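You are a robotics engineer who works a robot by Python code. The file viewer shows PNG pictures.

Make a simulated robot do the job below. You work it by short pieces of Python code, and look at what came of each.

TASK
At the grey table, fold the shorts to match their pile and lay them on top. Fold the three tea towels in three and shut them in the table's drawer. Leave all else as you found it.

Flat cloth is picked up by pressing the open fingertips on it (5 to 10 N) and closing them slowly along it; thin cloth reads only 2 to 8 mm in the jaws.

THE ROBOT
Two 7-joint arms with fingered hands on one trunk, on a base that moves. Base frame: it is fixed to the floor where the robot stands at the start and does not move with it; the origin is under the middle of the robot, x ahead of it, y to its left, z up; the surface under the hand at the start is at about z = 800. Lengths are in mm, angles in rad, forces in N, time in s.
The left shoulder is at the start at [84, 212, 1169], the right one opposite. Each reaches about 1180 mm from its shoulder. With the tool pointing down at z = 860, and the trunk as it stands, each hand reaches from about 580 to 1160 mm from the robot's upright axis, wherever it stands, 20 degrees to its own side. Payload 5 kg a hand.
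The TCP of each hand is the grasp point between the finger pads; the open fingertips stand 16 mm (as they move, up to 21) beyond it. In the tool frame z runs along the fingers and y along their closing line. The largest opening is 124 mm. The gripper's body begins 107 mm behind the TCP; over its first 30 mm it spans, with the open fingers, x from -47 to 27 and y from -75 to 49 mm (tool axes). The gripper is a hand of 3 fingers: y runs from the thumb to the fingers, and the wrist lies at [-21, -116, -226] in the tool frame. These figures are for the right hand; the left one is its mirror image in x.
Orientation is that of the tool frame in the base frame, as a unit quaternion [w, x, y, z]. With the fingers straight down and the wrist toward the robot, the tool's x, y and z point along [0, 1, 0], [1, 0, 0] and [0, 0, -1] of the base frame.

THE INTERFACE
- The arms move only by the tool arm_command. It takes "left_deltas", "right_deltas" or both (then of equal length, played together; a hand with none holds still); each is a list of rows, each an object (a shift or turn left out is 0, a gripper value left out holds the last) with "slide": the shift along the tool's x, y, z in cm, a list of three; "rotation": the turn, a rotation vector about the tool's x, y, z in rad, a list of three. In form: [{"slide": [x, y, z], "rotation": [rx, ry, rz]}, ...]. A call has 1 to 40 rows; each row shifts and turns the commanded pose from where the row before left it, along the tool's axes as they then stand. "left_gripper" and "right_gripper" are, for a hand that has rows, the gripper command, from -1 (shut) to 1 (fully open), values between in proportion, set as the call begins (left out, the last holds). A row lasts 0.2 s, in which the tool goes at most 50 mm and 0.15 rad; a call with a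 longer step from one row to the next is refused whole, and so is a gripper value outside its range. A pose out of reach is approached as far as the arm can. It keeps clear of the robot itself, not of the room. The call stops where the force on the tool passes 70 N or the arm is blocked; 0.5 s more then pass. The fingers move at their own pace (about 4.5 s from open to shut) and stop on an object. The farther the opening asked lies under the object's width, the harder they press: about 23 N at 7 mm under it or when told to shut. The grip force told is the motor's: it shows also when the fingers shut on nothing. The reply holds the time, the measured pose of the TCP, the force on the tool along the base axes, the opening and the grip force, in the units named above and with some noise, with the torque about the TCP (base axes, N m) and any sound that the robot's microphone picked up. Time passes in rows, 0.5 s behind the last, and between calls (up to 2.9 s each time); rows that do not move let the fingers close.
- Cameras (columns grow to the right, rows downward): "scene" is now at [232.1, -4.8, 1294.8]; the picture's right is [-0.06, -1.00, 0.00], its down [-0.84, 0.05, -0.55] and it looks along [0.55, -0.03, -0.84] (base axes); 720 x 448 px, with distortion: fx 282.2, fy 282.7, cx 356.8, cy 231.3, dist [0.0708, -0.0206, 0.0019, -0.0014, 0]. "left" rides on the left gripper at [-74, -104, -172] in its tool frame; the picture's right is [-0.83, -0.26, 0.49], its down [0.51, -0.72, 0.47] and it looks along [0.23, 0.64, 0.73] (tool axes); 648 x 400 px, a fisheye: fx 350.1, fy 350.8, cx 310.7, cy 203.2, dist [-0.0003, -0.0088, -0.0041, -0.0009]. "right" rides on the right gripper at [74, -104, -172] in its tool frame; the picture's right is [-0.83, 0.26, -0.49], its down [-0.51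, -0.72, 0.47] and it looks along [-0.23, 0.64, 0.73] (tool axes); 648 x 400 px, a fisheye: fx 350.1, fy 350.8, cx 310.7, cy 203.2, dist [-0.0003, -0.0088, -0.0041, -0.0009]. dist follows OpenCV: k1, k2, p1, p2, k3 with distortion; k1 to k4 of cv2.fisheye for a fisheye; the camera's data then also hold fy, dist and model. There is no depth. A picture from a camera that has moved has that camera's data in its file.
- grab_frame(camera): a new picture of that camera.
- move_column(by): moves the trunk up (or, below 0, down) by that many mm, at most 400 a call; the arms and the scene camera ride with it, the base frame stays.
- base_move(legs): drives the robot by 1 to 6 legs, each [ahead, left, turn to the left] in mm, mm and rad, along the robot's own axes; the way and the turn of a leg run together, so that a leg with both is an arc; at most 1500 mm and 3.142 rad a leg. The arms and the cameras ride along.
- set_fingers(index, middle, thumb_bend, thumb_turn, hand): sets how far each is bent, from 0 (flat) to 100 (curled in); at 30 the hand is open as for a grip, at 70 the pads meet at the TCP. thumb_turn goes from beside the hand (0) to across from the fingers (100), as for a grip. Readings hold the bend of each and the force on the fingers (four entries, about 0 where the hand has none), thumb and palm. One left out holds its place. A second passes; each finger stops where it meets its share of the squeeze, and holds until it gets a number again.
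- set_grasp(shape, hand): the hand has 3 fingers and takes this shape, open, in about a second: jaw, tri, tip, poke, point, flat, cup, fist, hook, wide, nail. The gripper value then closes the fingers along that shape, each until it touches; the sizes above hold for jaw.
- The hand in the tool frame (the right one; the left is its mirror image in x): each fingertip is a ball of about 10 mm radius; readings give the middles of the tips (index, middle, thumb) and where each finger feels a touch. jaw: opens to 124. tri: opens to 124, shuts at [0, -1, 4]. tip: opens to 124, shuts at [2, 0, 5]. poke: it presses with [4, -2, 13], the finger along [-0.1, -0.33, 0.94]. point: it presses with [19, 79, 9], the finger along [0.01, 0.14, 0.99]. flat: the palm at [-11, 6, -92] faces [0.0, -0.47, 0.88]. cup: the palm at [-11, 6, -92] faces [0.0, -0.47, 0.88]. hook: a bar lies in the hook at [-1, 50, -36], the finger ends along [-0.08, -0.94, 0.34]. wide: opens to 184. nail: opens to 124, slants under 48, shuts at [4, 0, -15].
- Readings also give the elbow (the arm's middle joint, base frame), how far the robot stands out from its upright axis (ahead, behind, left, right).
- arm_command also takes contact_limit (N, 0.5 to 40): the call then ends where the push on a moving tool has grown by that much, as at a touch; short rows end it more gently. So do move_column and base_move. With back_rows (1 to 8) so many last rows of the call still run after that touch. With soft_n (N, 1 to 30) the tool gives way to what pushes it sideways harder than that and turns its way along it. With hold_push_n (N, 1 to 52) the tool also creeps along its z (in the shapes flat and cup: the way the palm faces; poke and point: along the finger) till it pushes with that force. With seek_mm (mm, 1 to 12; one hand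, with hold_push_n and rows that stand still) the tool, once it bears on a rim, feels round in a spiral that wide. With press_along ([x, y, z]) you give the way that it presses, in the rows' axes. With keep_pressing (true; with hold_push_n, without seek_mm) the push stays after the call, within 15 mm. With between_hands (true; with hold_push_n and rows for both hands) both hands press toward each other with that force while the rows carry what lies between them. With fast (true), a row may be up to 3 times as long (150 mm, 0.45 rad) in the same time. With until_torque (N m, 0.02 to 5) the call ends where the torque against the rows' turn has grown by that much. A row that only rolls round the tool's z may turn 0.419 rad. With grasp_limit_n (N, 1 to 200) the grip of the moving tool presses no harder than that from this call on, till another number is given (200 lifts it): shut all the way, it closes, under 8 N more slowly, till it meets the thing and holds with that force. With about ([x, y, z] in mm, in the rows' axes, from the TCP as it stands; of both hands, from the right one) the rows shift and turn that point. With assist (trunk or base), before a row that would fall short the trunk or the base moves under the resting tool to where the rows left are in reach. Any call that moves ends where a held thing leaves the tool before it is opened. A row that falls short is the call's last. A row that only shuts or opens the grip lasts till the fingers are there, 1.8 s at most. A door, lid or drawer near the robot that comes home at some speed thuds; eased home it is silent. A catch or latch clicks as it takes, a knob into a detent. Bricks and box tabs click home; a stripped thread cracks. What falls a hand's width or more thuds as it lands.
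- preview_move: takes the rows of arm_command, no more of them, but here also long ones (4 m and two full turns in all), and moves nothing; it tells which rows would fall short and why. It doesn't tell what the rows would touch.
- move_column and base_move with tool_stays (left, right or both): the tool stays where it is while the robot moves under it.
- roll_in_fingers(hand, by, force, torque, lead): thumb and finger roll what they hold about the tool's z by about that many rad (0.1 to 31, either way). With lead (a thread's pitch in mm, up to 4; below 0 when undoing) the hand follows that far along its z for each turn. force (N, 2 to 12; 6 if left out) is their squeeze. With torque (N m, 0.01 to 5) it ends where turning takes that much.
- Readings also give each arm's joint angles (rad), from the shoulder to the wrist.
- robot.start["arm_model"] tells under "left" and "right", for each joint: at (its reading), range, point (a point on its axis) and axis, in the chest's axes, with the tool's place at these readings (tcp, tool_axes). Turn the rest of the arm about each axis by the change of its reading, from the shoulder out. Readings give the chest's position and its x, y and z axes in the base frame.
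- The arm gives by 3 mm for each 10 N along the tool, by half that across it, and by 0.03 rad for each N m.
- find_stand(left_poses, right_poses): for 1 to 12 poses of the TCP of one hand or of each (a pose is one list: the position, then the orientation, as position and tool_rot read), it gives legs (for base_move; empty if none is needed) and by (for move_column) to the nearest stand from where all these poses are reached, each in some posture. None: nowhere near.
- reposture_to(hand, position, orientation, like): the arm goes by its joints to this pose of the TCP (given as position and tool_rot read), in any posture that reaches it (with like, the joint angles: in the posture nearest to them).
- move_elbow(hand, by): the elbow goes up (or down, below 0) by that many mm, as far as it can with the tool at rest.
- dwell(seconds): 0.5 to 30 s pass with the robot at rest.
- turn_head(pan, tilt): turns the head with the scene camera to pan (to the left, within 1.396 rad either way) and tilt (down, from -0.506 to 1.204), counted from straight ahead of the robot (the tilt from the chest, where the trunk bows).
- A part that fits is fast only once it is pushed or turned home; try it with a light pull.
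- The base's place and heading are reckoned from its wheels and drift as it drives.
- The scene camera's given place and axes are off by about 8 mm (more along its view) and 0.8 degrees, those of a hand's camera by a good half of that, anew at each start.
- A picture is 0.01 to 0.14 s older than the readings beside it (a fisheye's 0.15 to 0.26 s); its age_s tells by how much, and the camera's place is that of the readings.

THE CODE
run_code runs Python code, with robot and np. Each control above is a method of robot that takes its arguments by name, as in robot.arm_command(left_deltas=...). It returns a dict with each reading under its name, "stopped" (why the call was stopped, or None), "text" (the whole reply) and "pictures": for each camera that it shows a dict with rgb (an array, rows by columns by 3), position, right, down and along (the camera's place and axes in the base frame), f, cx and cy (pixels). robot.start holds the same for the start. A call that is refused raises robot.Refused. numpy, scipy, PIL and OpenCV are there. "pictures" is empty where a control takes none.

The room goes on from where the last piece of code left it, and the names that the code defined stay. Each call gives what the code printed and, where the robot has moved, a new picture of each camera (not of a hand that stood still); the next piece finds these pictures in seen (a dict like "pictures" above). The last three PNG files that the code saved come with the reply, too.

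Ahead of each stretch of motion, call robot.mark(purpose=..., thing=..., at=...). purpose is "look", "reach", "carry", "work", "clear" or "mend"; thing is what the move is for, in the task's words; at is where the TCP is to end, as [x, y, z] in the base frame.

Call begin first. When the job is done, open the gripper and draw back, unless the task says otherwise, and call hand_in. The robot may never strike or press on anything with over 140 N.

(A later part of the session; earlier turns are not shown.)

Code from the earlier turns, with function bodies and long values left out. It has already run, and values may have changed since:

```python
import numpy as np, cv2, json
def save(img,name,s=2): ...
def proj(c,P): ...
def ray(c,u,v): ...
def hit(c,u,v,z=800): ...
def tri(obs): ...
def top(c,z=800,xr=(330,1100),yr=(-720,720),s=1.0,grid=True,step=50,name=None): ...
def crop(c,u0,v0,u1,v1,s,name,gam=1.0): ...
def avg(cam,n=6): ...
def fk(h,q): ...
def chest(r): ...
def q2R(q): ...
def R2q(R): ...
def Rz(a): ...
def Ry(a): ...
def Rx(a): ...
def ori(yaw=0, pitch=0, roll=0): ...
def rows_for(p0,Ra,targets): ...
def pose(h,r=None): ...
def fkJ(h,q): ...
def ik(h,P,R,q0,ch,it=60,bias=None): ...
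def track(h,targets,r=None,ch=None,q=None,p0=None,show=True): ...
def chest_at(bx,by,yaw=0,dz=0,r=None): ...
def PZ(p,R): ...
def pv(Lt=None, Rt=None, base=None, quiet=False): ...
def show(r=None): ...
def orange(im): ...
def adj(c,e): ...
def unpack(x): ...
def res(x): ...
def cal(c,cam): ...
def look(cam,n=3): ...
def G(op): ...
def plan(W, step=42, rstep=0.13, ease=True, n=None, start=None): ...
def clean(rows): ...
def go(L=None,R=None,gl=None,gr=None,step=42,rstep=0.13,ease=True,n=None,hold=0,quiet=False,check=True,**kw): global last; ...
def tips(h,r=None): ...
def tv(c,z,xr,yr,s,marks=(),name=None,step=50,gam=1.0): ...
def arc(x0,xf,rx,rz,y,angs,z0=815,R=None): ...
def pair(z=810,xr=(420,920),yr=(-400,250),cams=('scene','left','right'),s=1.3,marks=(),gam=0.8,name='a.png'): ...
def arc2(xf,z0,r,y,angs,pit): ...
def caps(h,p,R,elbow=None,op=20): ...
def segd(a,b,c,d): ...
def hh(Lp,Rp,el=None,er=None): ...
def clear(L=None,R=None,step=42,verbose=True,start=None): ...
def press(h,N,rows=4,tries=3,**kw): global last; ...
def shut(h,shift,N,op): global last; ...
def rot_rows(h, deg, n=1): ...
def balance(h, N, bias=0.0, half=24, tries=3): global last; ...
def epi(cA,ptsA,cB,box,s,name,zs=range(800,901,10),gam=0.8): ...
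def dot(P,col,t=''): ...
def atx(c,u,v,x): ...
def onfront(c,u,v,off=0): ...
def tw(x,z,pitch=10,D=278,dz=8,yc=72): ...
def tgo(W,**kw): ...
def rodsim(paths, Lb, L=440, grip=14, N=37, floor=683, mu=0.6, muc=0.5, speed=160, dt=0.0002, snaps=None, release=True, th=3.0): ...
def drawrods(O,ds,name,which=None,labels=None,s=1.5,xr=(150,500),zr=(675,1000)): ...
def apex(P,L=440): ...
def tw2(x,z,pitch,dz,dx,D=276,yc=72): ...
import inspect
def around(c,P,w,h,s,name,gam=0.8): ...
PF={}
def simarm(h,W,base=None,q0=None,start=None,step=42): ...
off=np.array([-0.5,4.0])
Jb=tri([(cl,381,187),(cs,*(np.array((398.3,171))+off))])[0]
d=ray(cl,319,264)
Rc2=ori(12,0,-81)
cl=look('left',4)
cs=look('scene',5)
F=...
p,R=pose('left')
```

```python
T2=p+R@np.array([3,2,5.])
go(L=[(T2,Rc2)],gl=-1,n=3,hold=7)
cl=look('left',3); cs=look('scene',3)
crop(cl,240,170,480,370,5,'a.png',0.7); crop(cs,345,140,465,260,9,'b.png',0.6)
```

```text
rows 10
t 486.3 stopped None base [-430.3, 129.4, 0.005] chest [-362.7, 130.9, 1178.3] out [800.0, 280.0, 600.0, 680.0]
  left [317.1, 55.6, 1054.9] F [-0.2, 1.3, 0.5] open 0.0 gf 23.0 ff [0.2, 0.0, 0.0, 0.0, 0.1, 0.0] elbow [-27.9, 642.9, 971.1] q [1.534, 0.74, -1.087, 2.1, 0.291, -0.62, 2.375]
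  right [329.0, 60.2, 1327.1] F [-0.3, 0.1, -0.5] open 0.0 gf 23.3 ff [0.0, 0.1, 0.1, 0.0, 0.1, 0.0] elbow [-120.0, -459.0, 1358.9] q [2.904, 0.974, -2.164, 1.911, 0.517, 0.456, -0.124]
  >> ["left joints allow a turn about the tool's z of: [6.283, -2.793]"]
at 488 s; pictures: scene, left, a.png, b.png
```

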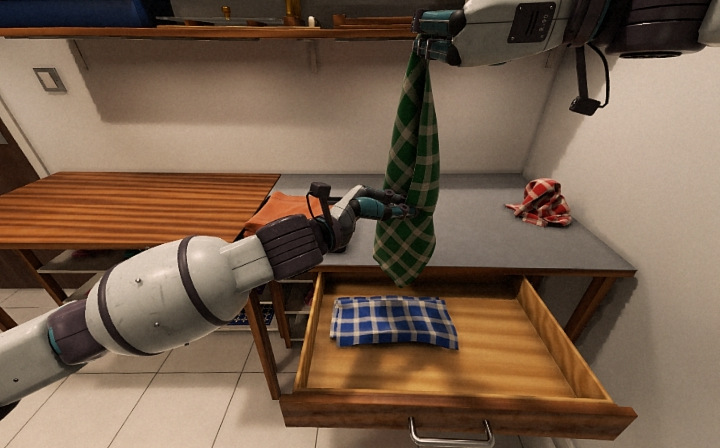

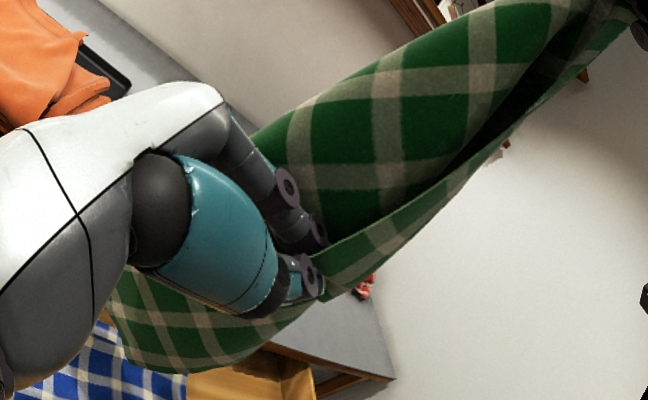

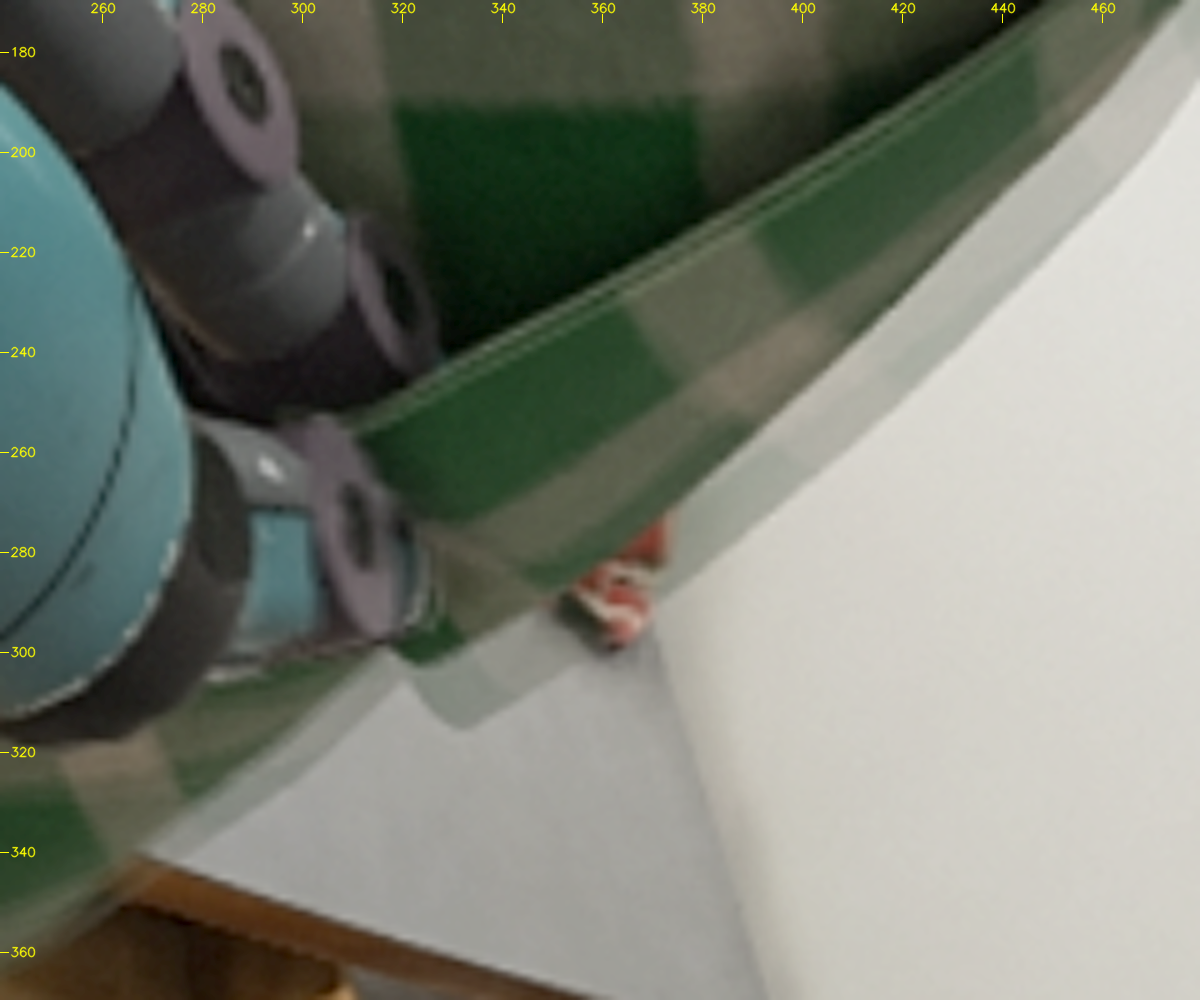

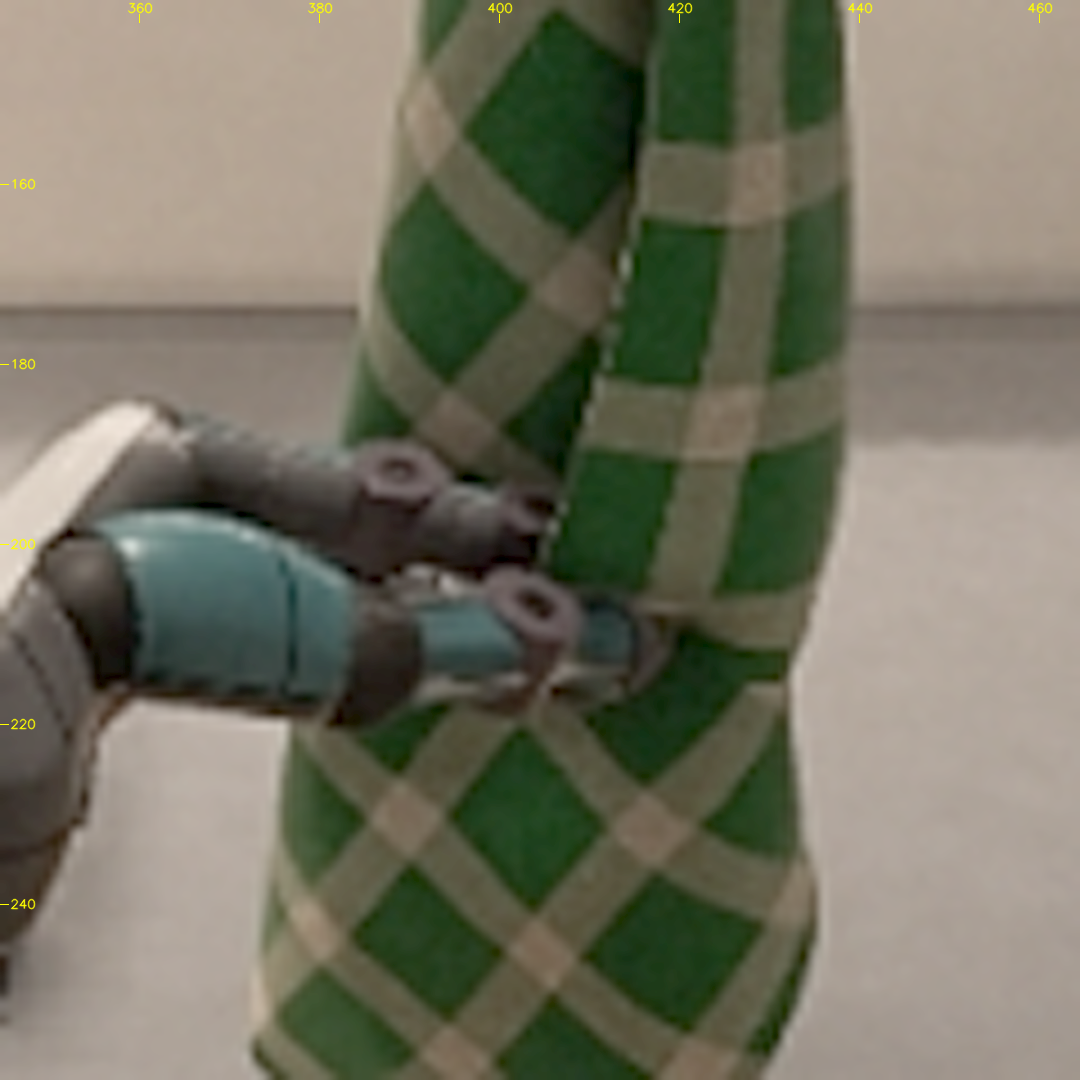

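```python
l,r=tw(385,1185,10,D=268,dz=0,yc=74)
Rw=[(np.array([338,22,1308.]),ori(72,0,-84)),(np.array([362,-36,1262.]),ori(28,5,-46)),r]
Lw=[(np.array([318,105,1072.]),ori(12,0,-72)),(np.array([352,172,1122.]),ori(8,5,-42)),l]
m=clear(Lw,Rw)
rows,T=plan({'left':Lw,'right':Rw})
D=[round(np.linalg.norm(a[0]-b[0])) for a,b in zip(T['left'],T['right'])]; print(D)
if m>40 and max(D)<=273:
    robot.mark(purpose='work',thing='green tea towel',at=l[0].round().tolist())
    go(L=Lw,R=Rw)
```

```text
hand-hand min (54, 'cam/cam') at row 22 of 23 end (54, 'cam/cam')
[272, 270, 267, 263, 260, 256, 253, 251, 249, 247, 246, 246, 247, 249, 250, 251, 252, 253, 255, 258, 262, 266, 268]
rows 23
t 493.2 stopped None base [-430.3, 129.4, 0.005] chest [-362.7, 130.9, 1178.4] out [870.0, 280.0, 560.0, 640.0]
  left [378.9, 209.1, 1185.6] F [0.0, -0.3, -0.3] open 0.0 gf 23.6 ff [0.1, 0.1, 0.0, 0.1, 0.0, 0.1] elbow [29.0, 610.9, 1300.1] q [2.463, 0.665, -1.527, 1.813, 1.126, -1.443, 1.203]
  right [391.6, -58.9, 1185.9] F [-0.2, 0.2, -0.2] open 0.0 gf 23.1 ff [0.0, 0.0, 0.0, 0.0, 0.1, 0.1] elbow [-17.8, -422.0, 1250.9] q [2.36, 0.867, -1.401, 1.815, 1.148, -1.363, 0.929]
  >> ["left joints allow a turn about the tool's z of: [3.665, -2.443]", "right joints allow a turn about the tool's z of: [2.618, -3.491]"]
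at 494 s; pictures: scene, right, left
```

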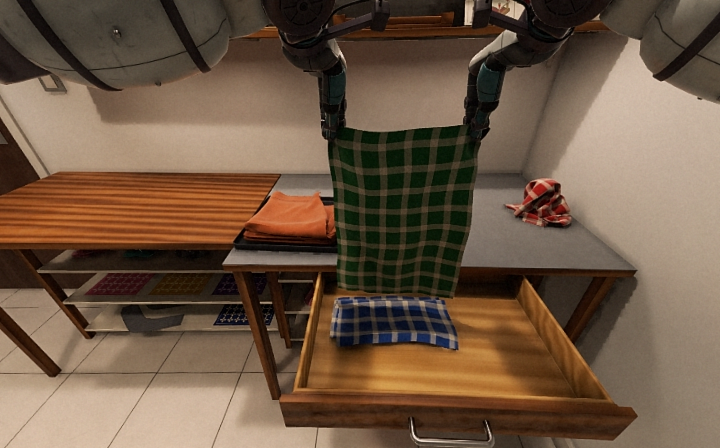

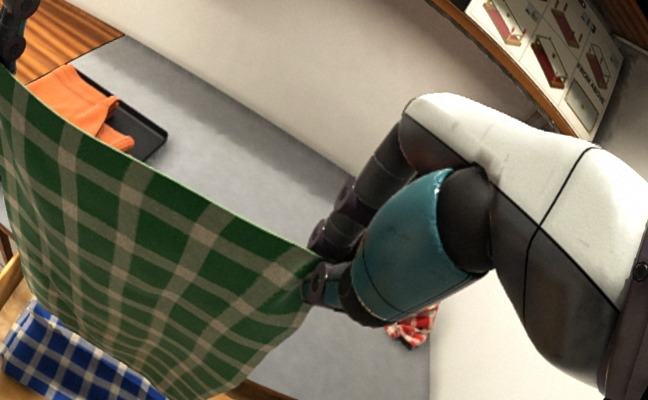

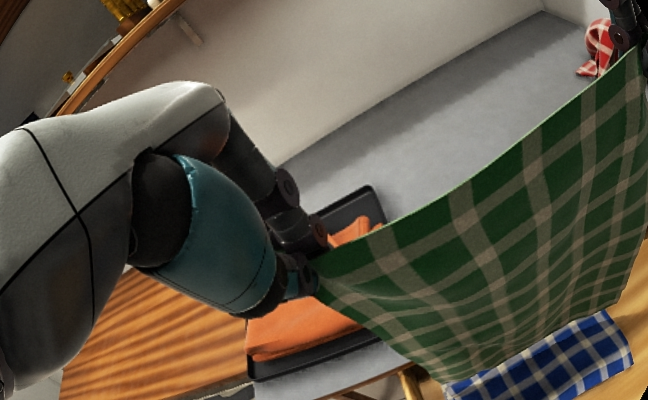

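```python
robot.grab_frame(camera='scene')
cl=look('left',2); cl=look('left',4); cr=look('right',4); cs=look('scene',5)
crop(cs,310,105,500,360,4.2,'a.png',0.55); crop(cl,300,30,648,400,3,'b.png',0.6); crop(cr,0,50,340,400,3,'c.png',0.6)
```

```text
at 496 s; pictures: a.png, b.png, c.png
```

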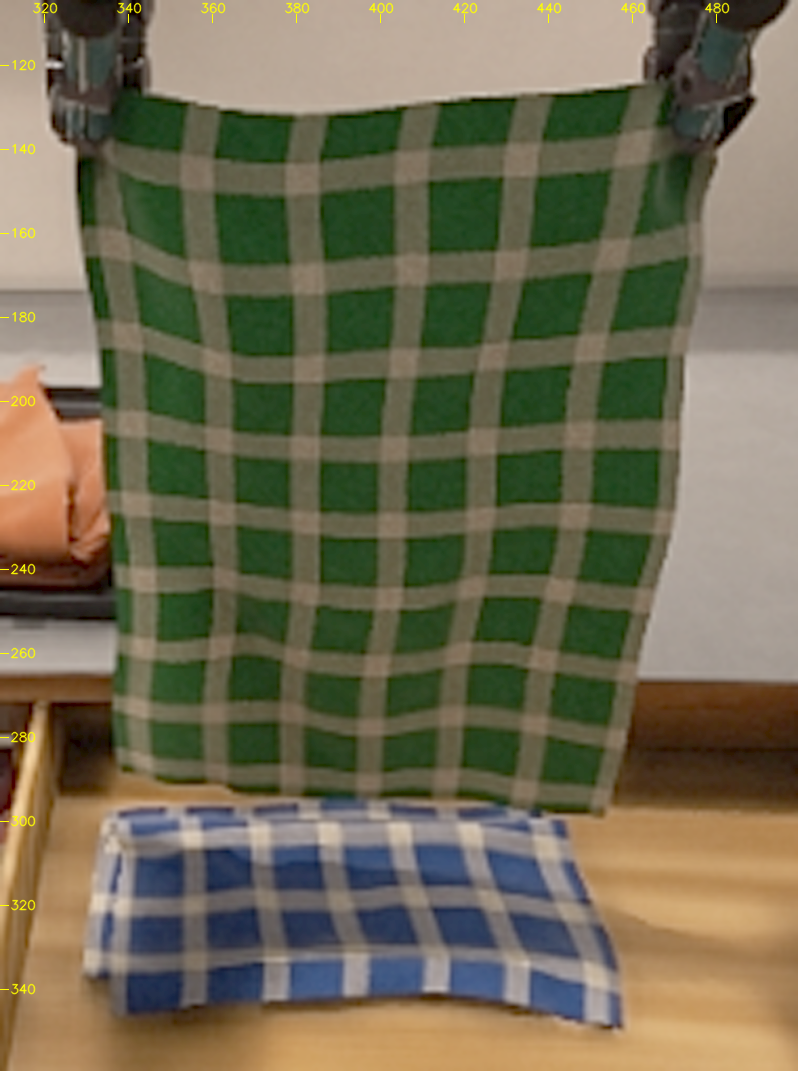

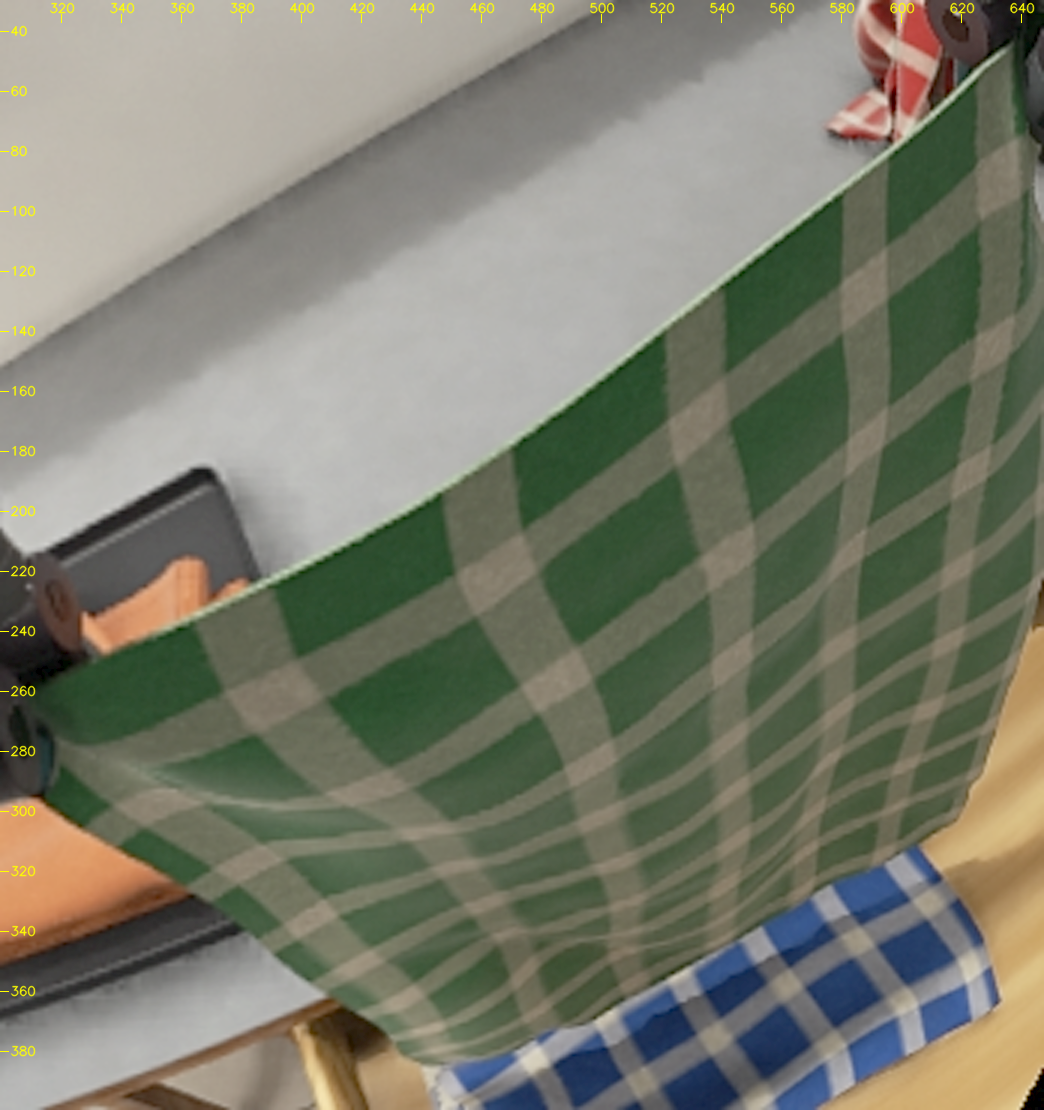

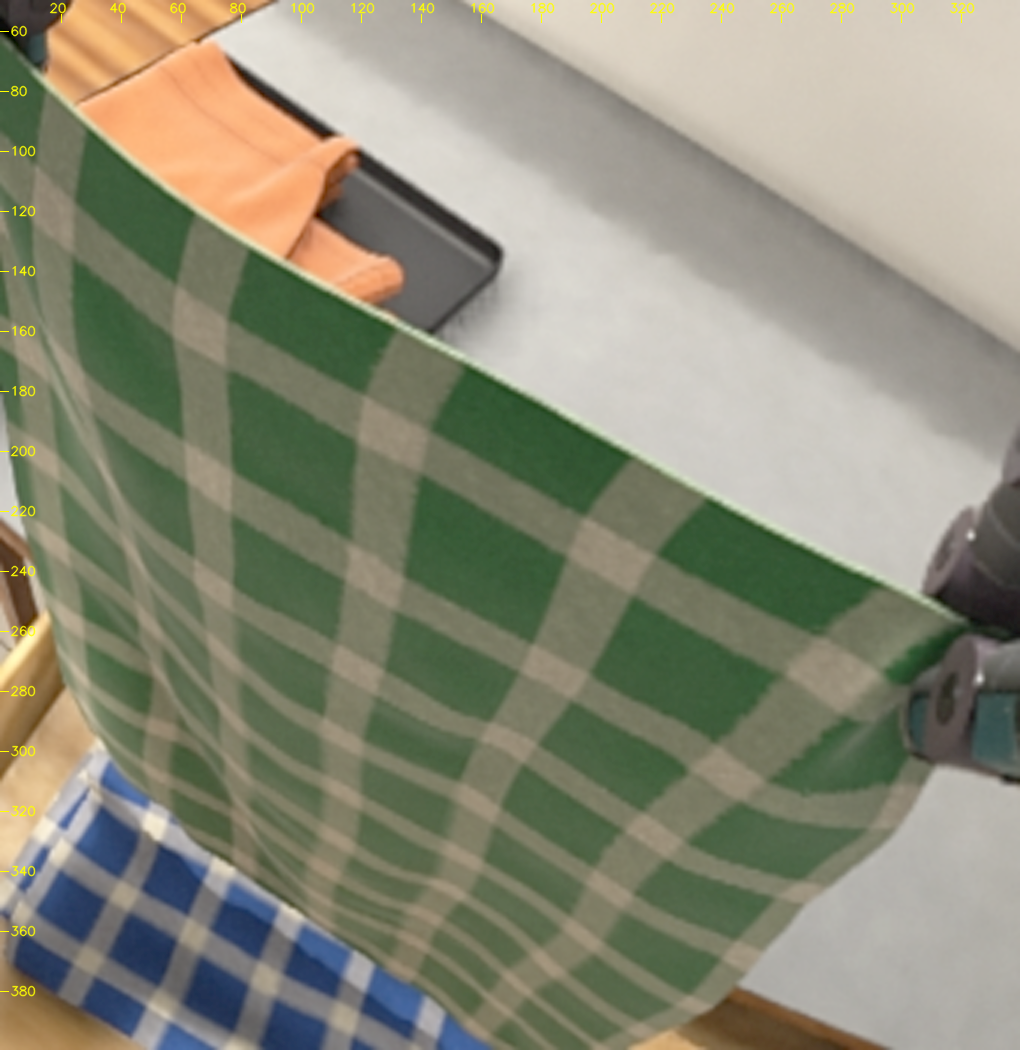

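```python
off=np.array([0,4.0])
def t3(name,*obs):
    P,e=tri([(c,*(np.array(uv)+(off if c is cs else 0))) for c,uv in obs]); print(name,P.round(),e); return P
t3('hemR',(cs,(454,298.5)),(cl,(620,302)))
t3('hemL',(cs,(337,288)),(cr,(35,298)))
t3('top c1',(cs,(358,145.5)),(cl,(388,259)),(cr,(17,120)))
t3('top c2',(cs,(381.5,147)),(cl,(464,221)),(cr,(66,156)))
t3('top c3',(cs,(407.5,144.5)),(cl,(532,169)),(cr,(130,194)))
t3('top c4',(cs,(434,142)),(cl,(588,126)),(cr,(202,234)))
t3('top c5',(cs,(459,140)),(cl,(632,89)),(cr,(277,275)))
t3('r2 c5',(cs,(455,164.5)),(cl,(630,147)),(cr,(242,306)))
t3('r3 c5',(cs,(450.5,188)),(cl,(623,188)),(cr,(218,329)))
t3('r4 c5',(cs,(447.5,207.5)),(cl,(619,218)),(cr,(203,346)))
t3('r5 c5',(cs,(446,226.5)),(cl,(615,246)),(cr,(193,361)))
t3('r2 c0',(cs,(336,163)),(cl,(352,299)))
t3('r3 c0',(cs,(339,184.5)),(cl,(383,317)))
t3('r4 c0',(cs,(340.5,205)),(cl,(403,336)))
t3('r5 c0',(cs,(342,224.5)),(cl,(419,352)))
t3('r6 c0',(cs,(343,242)),(cl,(433,364)))
t3('r2 c2',(cs,(382,170)),(cl,(484,258)),(cr,(70,208)))
t3('r3 c2',(cs,(382.5,192)),(cl,(496,286)),(cr,(72,243)))
t3('r3 c3',(cs,(405.5,190)),(cl,(543,248)),(cr,(119,273)))
t3('r5 c3',(cs,(402.5,229)),(cl,(544,296)),(cr,(113,313)))
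```

```text
hemR [368. -96. 753.] [2.6, 2.6]
hemL [403. 222. 735.] [4.9, 4.9]
top c1 [ 379.  166. 1162.] [4.9, 2.7, 3.1]
top c2 [ 383.  117. 1157.] [2.9, 1.4, 3.4]
top c3 [ 387.   64. 1161.] [2.4, 3.0, 2.5]
top c4 [ 388.   12. 1166.] [2.1, 2.7, 1.7]
top c5 [ 389.  -39. 1170.] [4.3, 3.7, 0.9]
r2 c5 [ 386.  -37. 1120.] [1.8, 1.8, 0.6]
r3 c5 [ 386.  -38. 1067.] [1.7, 2.3, 0.7]
r4 c5 [ 385.  -39. 1021.] [2.1, 2.9, 0.9]
r5 c5 [383. -42. 971.] [0.9, 1.0, 0.5]
r2 c0 [ 397.  212. 1116.] [1.1, 1.1]
r3 c0 [ 399.  207. 1065.] [0.3, 0.3]
r4 c0 [ 396.  206. 1014.] [0.8, 0.8]
r5 c0 [392. 205. 963.] [1.6, 1.6]
r6 c0 [388. 203. 914.] [1.0, 1.0]
r2 c2 [ 383.  112. 1107.] [0.7, 1.2, 1.2]
r3 c2 [ 382.  109. 1057.] [0.8, 1.8, 2.4]
r3 c3 [ 386.   58. 1061.] [1.0, 1.9, 1.2]
r5 c3 [386.  57. 959.] [0.6, 1.7, 2.0]
at 496 s; pictures: none, as the robot has not moved
```

```python
src=inspect.getsource(rodsim).replace('def rodsim(','def rodsim2(')
old="pen=np.maximum(floor+th/2-X[...,1],0); Nf=np.maximum(kc*pen-800*V[...,1]*(pen>0),0); A[...,1]+=Nf; A[...,0]-=mu*Nf*V[...,0]/np.sqrt(V[...,0]**2+36)"
new="hf=np.interp(X[...,0],floor[0],floor[1]); sl=np.interp(X[...,0],floor[0],floor[2]); cc_=1/np.sqrt(1+sl*sl); nx=-sl*cc_; pen=np.maximum((hf+th/2-X[...,1])*cc_,0); vn_=V[...,0]*nx+V[...,1]*cc_; vt_=V[...,0]*cc_-V[...,1]*nx; Nf=np.maximum(kc*pen-800*vn_*(pen>0),0); ft=-mu*Nf*vt_/np.sqrt(vt_**2+36); A[...,0]+=Nf*nx+ft*cc_; A[...,1]+=Nf*cc_-ft*nx"
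assert old in src
exec(src.replace(old,new))
def mkfloor(pts):
    xs=np.arange(100,520,1.); h=np.interp(xs,*np.array(pts,float).T); h=np.convolve(np.r_[[h[0]]*4,h,[h[-1]]*4],np.ones(9)/9,'valid'); return xs,h,np.gradient(h,xs)
flat=mkfloor([(100,683),(520,683)])
fb=mkfloor([(100,683),(258,683),(268,696),(297,700),(320,696),(350,692),(375,695),(400,700),(410,697),(418,685),(520,683)])
P0=np.array([(405,1160,10),(408,1112,10),(375,1092,10),(310,1030,10),(243,961,10),(320,950,8),(385,905,4),(425,865,0),(438,832,2),(421,805,7),(372,769,16),(320,739,24),(291,725,28)],float)
import time; t0=time.time()
O,ds=rodsim2([P0,P0],[25,28],floor=flat); print(time.time()-t0)
for b in range(2): P=O[-1,b]; print('top',P[0].round(),'apex',np.round(apex(P)),'hem',P[-1].round(),'zmax',P[:,1].max().round())
drawrods(O,ds,'a.png')
```

```text
8.101069450378418
top [278. 705.] apex [[137. 403.]
 [269. 283.]] hem [450. 684.] zmax 709.0
top [282. 708.] apex [[142. 409.]
 [297. 270.]] hem [406. 684.] zmax 711.0
at 496 s; pictures: a.png
```

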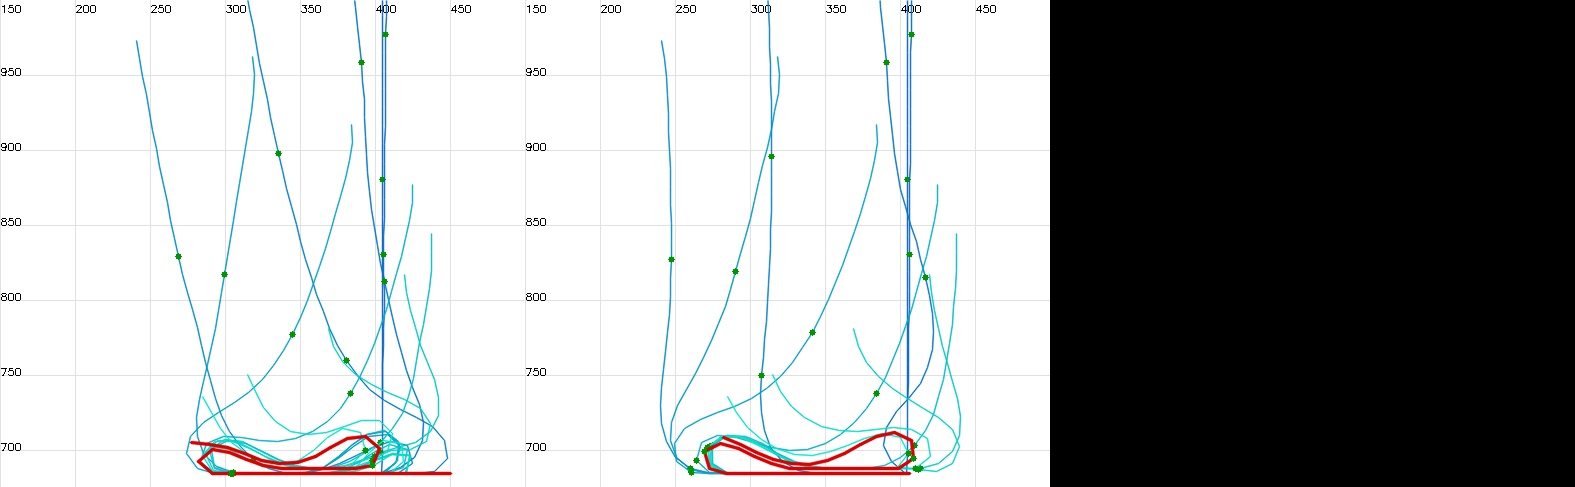

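```python
def mkpath(x0=428,z0=1120,dz3=0,xn=238,zn=972,xf=438,zf=846,xe=291,ze=739):
    return np.array([(x0,z0+25,10),(x0,z0,10),(x0-35,z0-8+dz3,10),(x0-100,z0-66+dz3,10),(xn,zn,10),(xn+77,zn-10,8),(xf-53,zf+72,4),(xf-13,zf+33,0),(xf,zf,2),(xf-17,zf-27,7),(xf-66,ze+44,16),(xe+29,ze+14,24),(xe,ze,28)],float)
cands=[dict(),dict(z0=1126),dict(z0=1114),dict(x0=420),dict(xn=230,zn=966),dict(xn=230,zn=966,zf=842),dict(x0=420,z0=1128,xn=232,zn=968),dict(x0=420,z0=1122,xn=232,zn=968)]
def runc(cands,floor,Lbs=(24,28),mu=0.6,L=445,grip=15,mk=None):
    paths=[(mk or mkpath)(**c) for c in cands for _ in Lbs]; Lb=[l for c in cands for l in Lbs]
    O,ds=rodsim2(paths,Lb,L=L,grip=grip,floor=floor,mu=mu)
    for b in range(len(paths)):
        P=O[-1,b]; a=apex(P,L); print(cands[b//len(Lbs)],Lb[b],'top',P[0].round(),'far s,x',np.round(a[0]),'near',np.round(a[1]),'hem',P[-1].round(),'zmax',P[:,1].max().round())
    return O,ds
O,ds=runc(cands,fb)
drawrods(O[:,[0,1,3,7,9,15]],ds,'a.png')
```

```text
{} 24 top [272. 714.] far s,x [151. 407.] near [285. 286.] hem [439. 686.] zmax 724.0
{} 28 top [274. 720.] far s,x [141. 403.] near [280. 285.] hem [440. 686.] zmax 730.0
{'z0': 1126} 24 top [270. 706.] far s,x [150. 404.] near [276. 292.] hem [450. 686.] zmax 723.0
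{'z0': 1126} 28 top [271. 715.] far s,x [141. 401.] near [272. 289.] hem [453. 686.] zmax 731.0
{'z0': 1114} 24 top [269. 715.] far s,x [150. 405.] near [284. 283.] hem [436. 686.] zmax 723.0
{'z0': 1114} 28 top [274. 719.] far s,x [141. 403.] near [280. 286.] hem [441. 686.] zmax 730.0
{'x0': 420} 24 top [265. 715.] far s,x [150. 401.] near [284. 278.] hem [431. 686.] zmax 723.0
{'x0': 420} 28 top [272. 721.] far s,x [144. 401.] near [284. 277.] hem [430. 688.] zmax 728.0
{'xn': 230, 'zn': 966} 24 top [272. 714.] far s,x [151. 407.] near [285. 286.] hem [439. 686.] zmax 724.0
{'xn': 230, 'zn': 966} 28 top [274. 720.] far s,x [141. 403.] near [280. 285.] hem [440. 686.] zmax 730.0
{'xn': 230, 'zn': 966, 'zf': 842} 24 top [273. 715.] far s,x [151. 407.] near [285. 286.] hem [439. 686.] zmax 724.0
{'xn': 230, 'zn': 966, 'zf': 842} 28 top [273. 723.] far s,x [141. 401.] near [278. 285.] hem [440. 686.] zmax 729.0
{'x0': 420, 'z0': 1128, 'xn': 232, 'zn': 968} 24 top [273. 714.] far s,x [150. 407.] near [283. 289.] hem [444. 686.] zmax 724.0
{'x0': 420, 'z0': 1128, 'xn': 232, 'zn': 968} 28 top [271. 716.] far s,x [141. 401.] near [272. 288.] hem [452. 686.] zmax 730.0
{'x0': 420, 'z0': 1122, 'xn': 232, 'zn': 968} 24 top [267. 706.] far s,x [150. 401.] near [276. 289.] hem [448. 686.] zmax 723.0
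{'x0': 420, 'z0': 1122, 'xn': 232, 'zn': 968} 28 top [271. 721.] far s,x [144. 401.] near [284. 277.] hem [430. 688.] zmax 728.0
at 496 s; pictures: a.png
```

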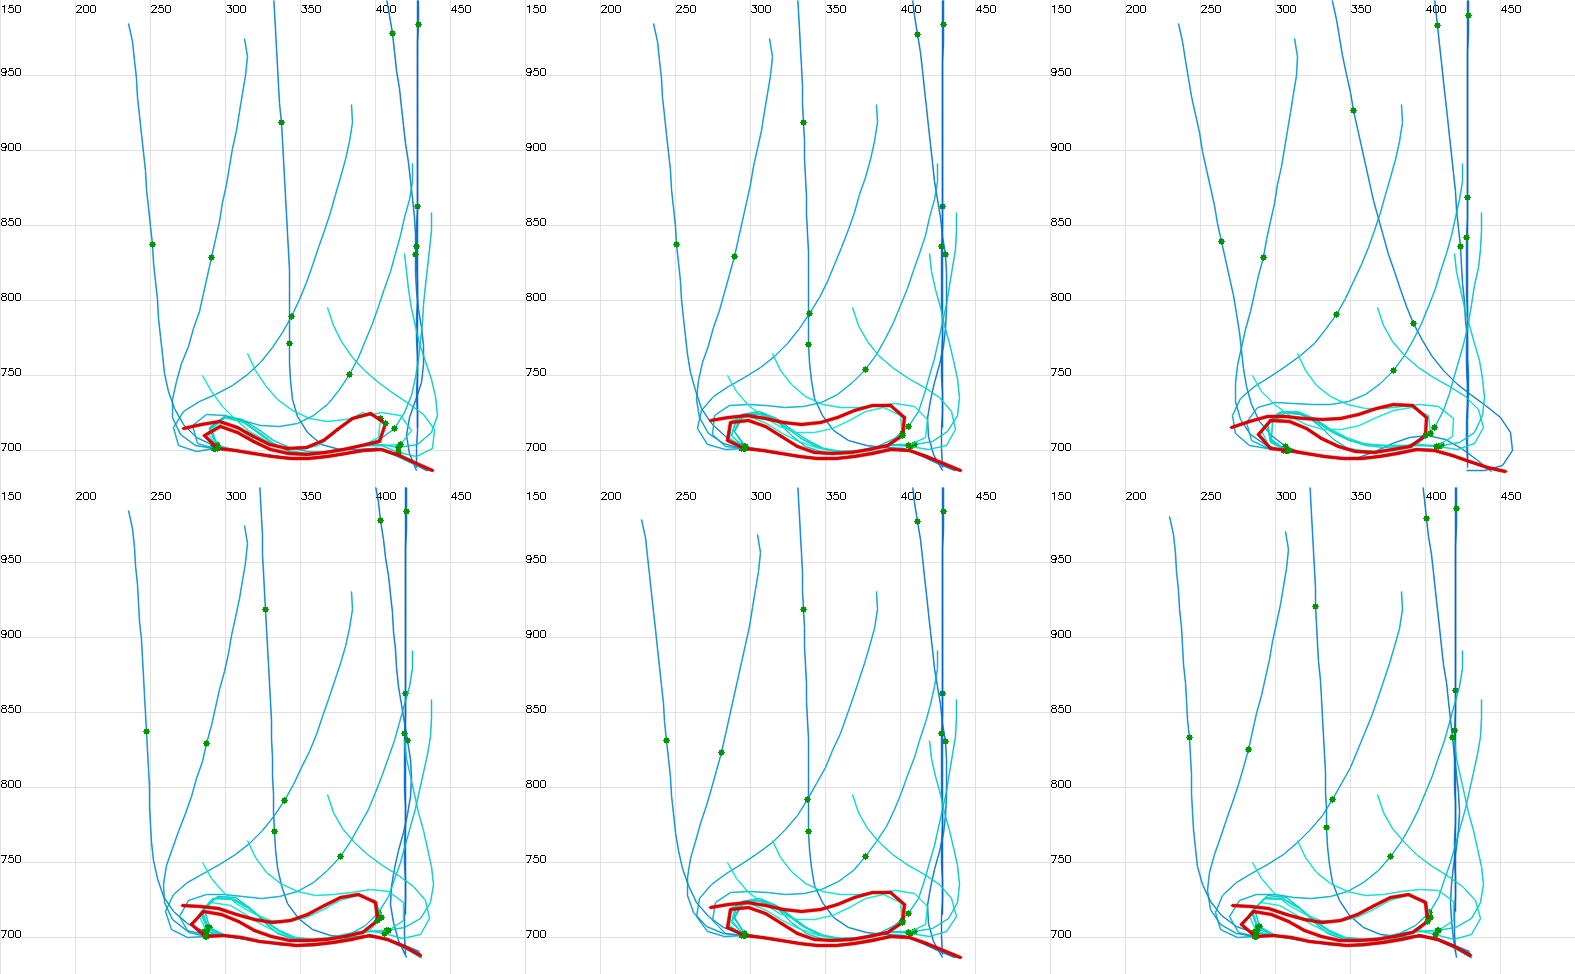

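```python
def mk2(x0=418,z0=1123,drag=58,xn=232,zn=975,xf=436,zf=845,xe=293,ze=741,z7=0):
    return np.array([(x0,z0+25,10),(x0,z0,10),(x0-drag,z0-1,10),(x0-drag-55,z0-48,10),(xn,zn,10),(xn+77,zn-16,8),(xf-53,zf+68+z7,4),(xf-13,zf+32+z7/2,0),(xf,zf,2),(xf-17,zf-26,7),(xf-66,ze+44,16),(xe+29,ze+14,24),(xe,ze,28)],float)
cands=[dict(),dict(z0=1130),dict(z0=1117),dict(x0=410),dict(x0=410,z0=1130),dict(zf=838),dict(zf=838,z7=-8),dict(xf=442,zf=835,z7=-8),dict(x0=412,xf=440,zf=835,z7=-5)]
O,ds=runc(cands,fb,Lbs=(24,28),L=443,mk=mk2)
drawrods(O[:,[0,1,3,7,13,17]],ds,'a.png')
```

```text
{} 24 top [264. 716.] far s,x [148. 399.] near [283. 275.] hem [428. 689.] zmax 722.0
{} 28 top [272. 724.] far s,x [140. 397.] near [281. 273.] hem [428. 693.] zmax 727.0
{'z0': 1130} 24 top [269. 717.] far s,x [149. 404.] near [290. 280.] hem [425. 693.] zmax 724.0
{'z0': 1130} 28 top [270. 722.] far s,x [142. 396.] near [282. 273.] hem [428. 695.] zmax 727.0
{'z0': 1117} 24 top [266. 717.] far s,x [148. 400.] near [283. 276.] hem [428. 688.] zmax 723.0
{'z0': 1117} 28 top [274. 725.] far s,x [139. 398.] near [281. 273.] hem [429. 693.] zmax 727.0
{'x0': 410} 24 top [265. 716.] far s,x [149. 400.] near [285. 276.] hem [426. 691.] zmax 723.0
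{'x0': 410} 28 top [270. 723.] far s,x [141. 396.] near [282. 273.] hem [428. 694.] zmax 727.0
{'x0': 410, 'z0': 1130} 24 top [265. 717.] far s,x [149. 401.] near [293. 270.] hem [416. 700.] zmax 723.0
{'x0': 410, 'z0': 1130} 28 top [270. 722.] far s,x [141. 394.] near [286. 265.] hem [415. 700.] zmax 726.0
{'zf': 838} 24 top [267. 718.] far s,x [147. 399.] near [283. 275.] hem [428. 689.] zmax 722.0
{'zf': 838} 28 top [276. 723.] far s,x [134. 396.] near [276. 270.] hem [428. 694.] zmax 726.0
{'zf': 838, 'z7': -8} 24 top [267. 718.] far s,x [147. 399.] near [283. 274.] hem [428. 689.] zmax 722.0
{'zf': 838, 'z7': -8} 28 top [276. 723.] far s,x [134. 396.] near [276. 270.] hem [428. 694.] zmax 726.0
{'xf': 442, 'zf': 835, 'z7': -8} 24 top [264. 716.] far s,x [148. 399.] near [283. 275.] hem [428. 689.] zmax 722.0
{'xf': 442, 'zf': 835, 'z7': -8} 28 top [270. 721.] far s,x [141. 397.] near [282. 274.] hem [428. 693.] zmax 728.0
{'x0': 412, 'xf': 440, 'zf': 835, 'z7': -5} 24 top [266. 718.] far s,x [147. 399.] near [283. 274.] hem [427. 690.] zmax 723.0
{'x0': 412, 'xf': 440, 'zf': 835, 'z7': -5} 28 top [275. 725.] far s,x [137. 397.] near [280. 272.] hem [428. 694.] zmax 726.0
at 496 s; pictures: a.png
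```

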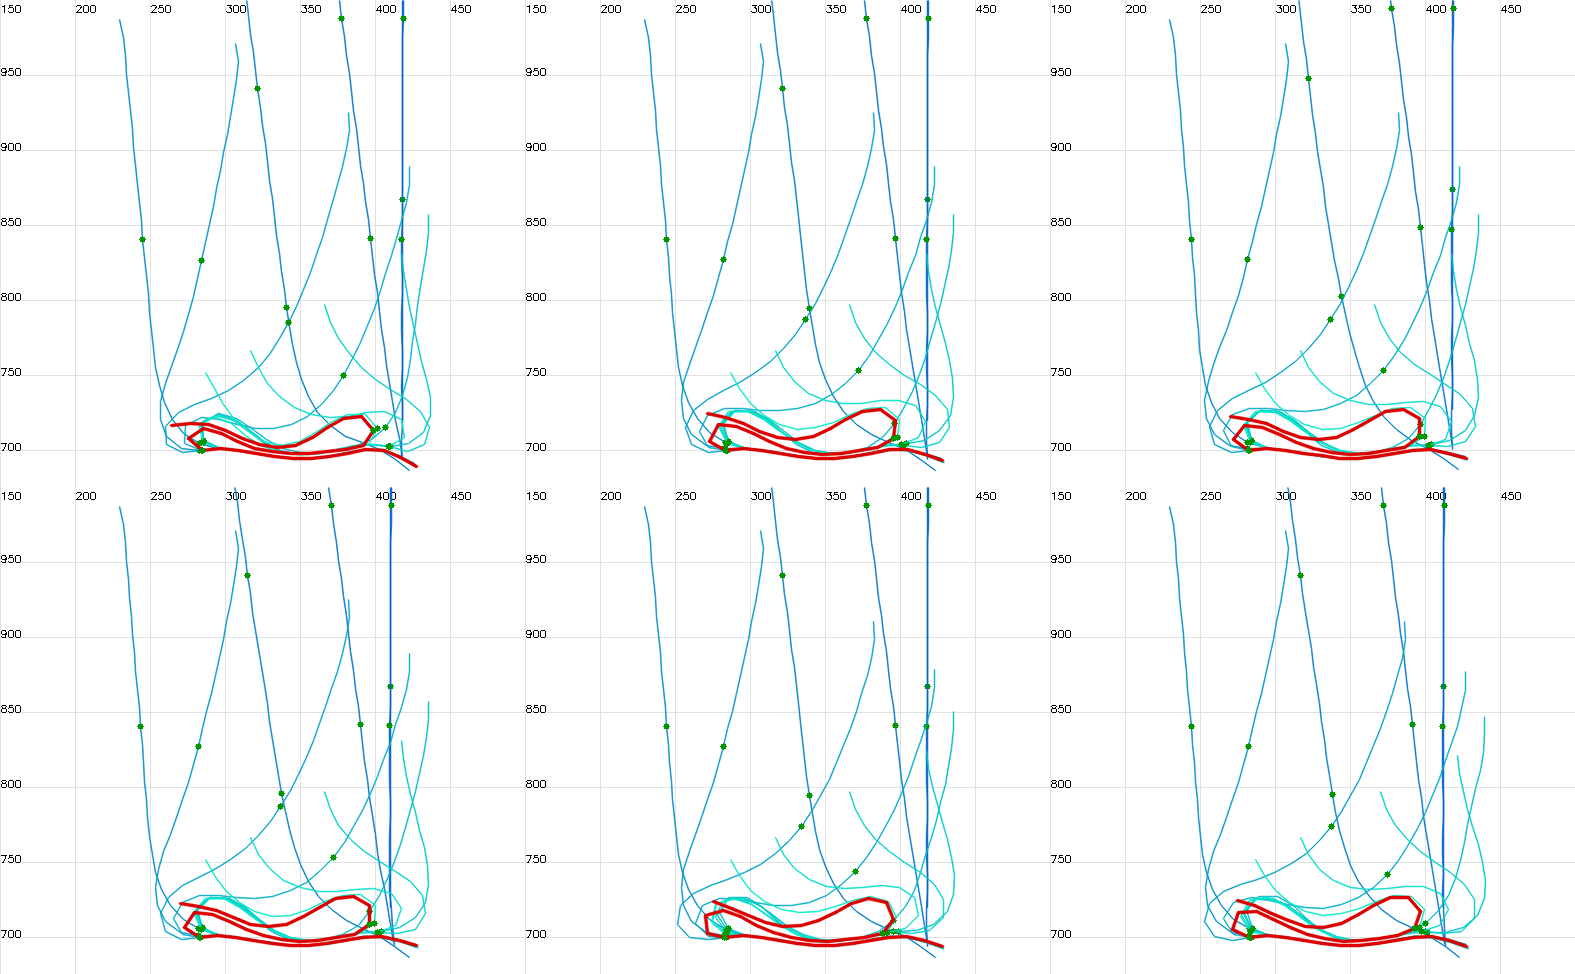

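```python
kw=dict(D=275,dz=3.5,yc=74)
robot.mark(purpose='work',thing='green tea towel',at=tw(250,988,10,**kw)[0][0].round().tolist())
tgo([tw(412,1160,10,**kw),tw(416,1125,10,**kw),tw(385,1123,10,**kw),tw(345,1120,10,**kw),tw(292,1072,10,**kw)],step=18)
robot.grab_frame(camera='scene')
cl=look('left',2); cl=look('left',3); cr=look('right',3); cs=look('scene',4)
crop(cs,290,150,520,370,4.8,'a.png',0.55); crop(cl,300,30,648,400,3,'b.png',0.6); crop(cr,0,50,340,400,3,'c.png',0.6)
```

```text
rows 14
t 499.2 stopped None base [-430.3, 129.4, 0.005] chest [-362.9, 130.7, 1179.1] out [780.0, 280.0, 590.0, 690.0]
  left [286.6, 206.8, 1074.8] F [0.1, -1.3, -0.2] open 0.0 gf 23.0 ff [0.0, 0.0, 0.0, 0.0, 0.1, 0.1] elbow [12.0, 649.1, 1254.8] q [2.367, 0.764, -1.592, 2.145, 0.974, -1.473, 1.454]
  right [296.7, -66.2, 1068.0] F [-0.4, 1.1, -0.3] open 0.0 gf 23.2 ff [0.0, 0.0, 0.1, 0.0, 0.1, 0.0] elbow [-71.9, -474.0, 1202.9] q [2.241, 1.038, -1.461, 2.152, 1.004, -1.33, 1.127]
  >> ["left joints allow a turn about the tool's z of: [4.189, -1.92]", "right joints allow a turn about the tool's z of: [1.92, -3.84]"]
at 500 s; pictures: scene, right, left, a.png, b.png, c.png
```

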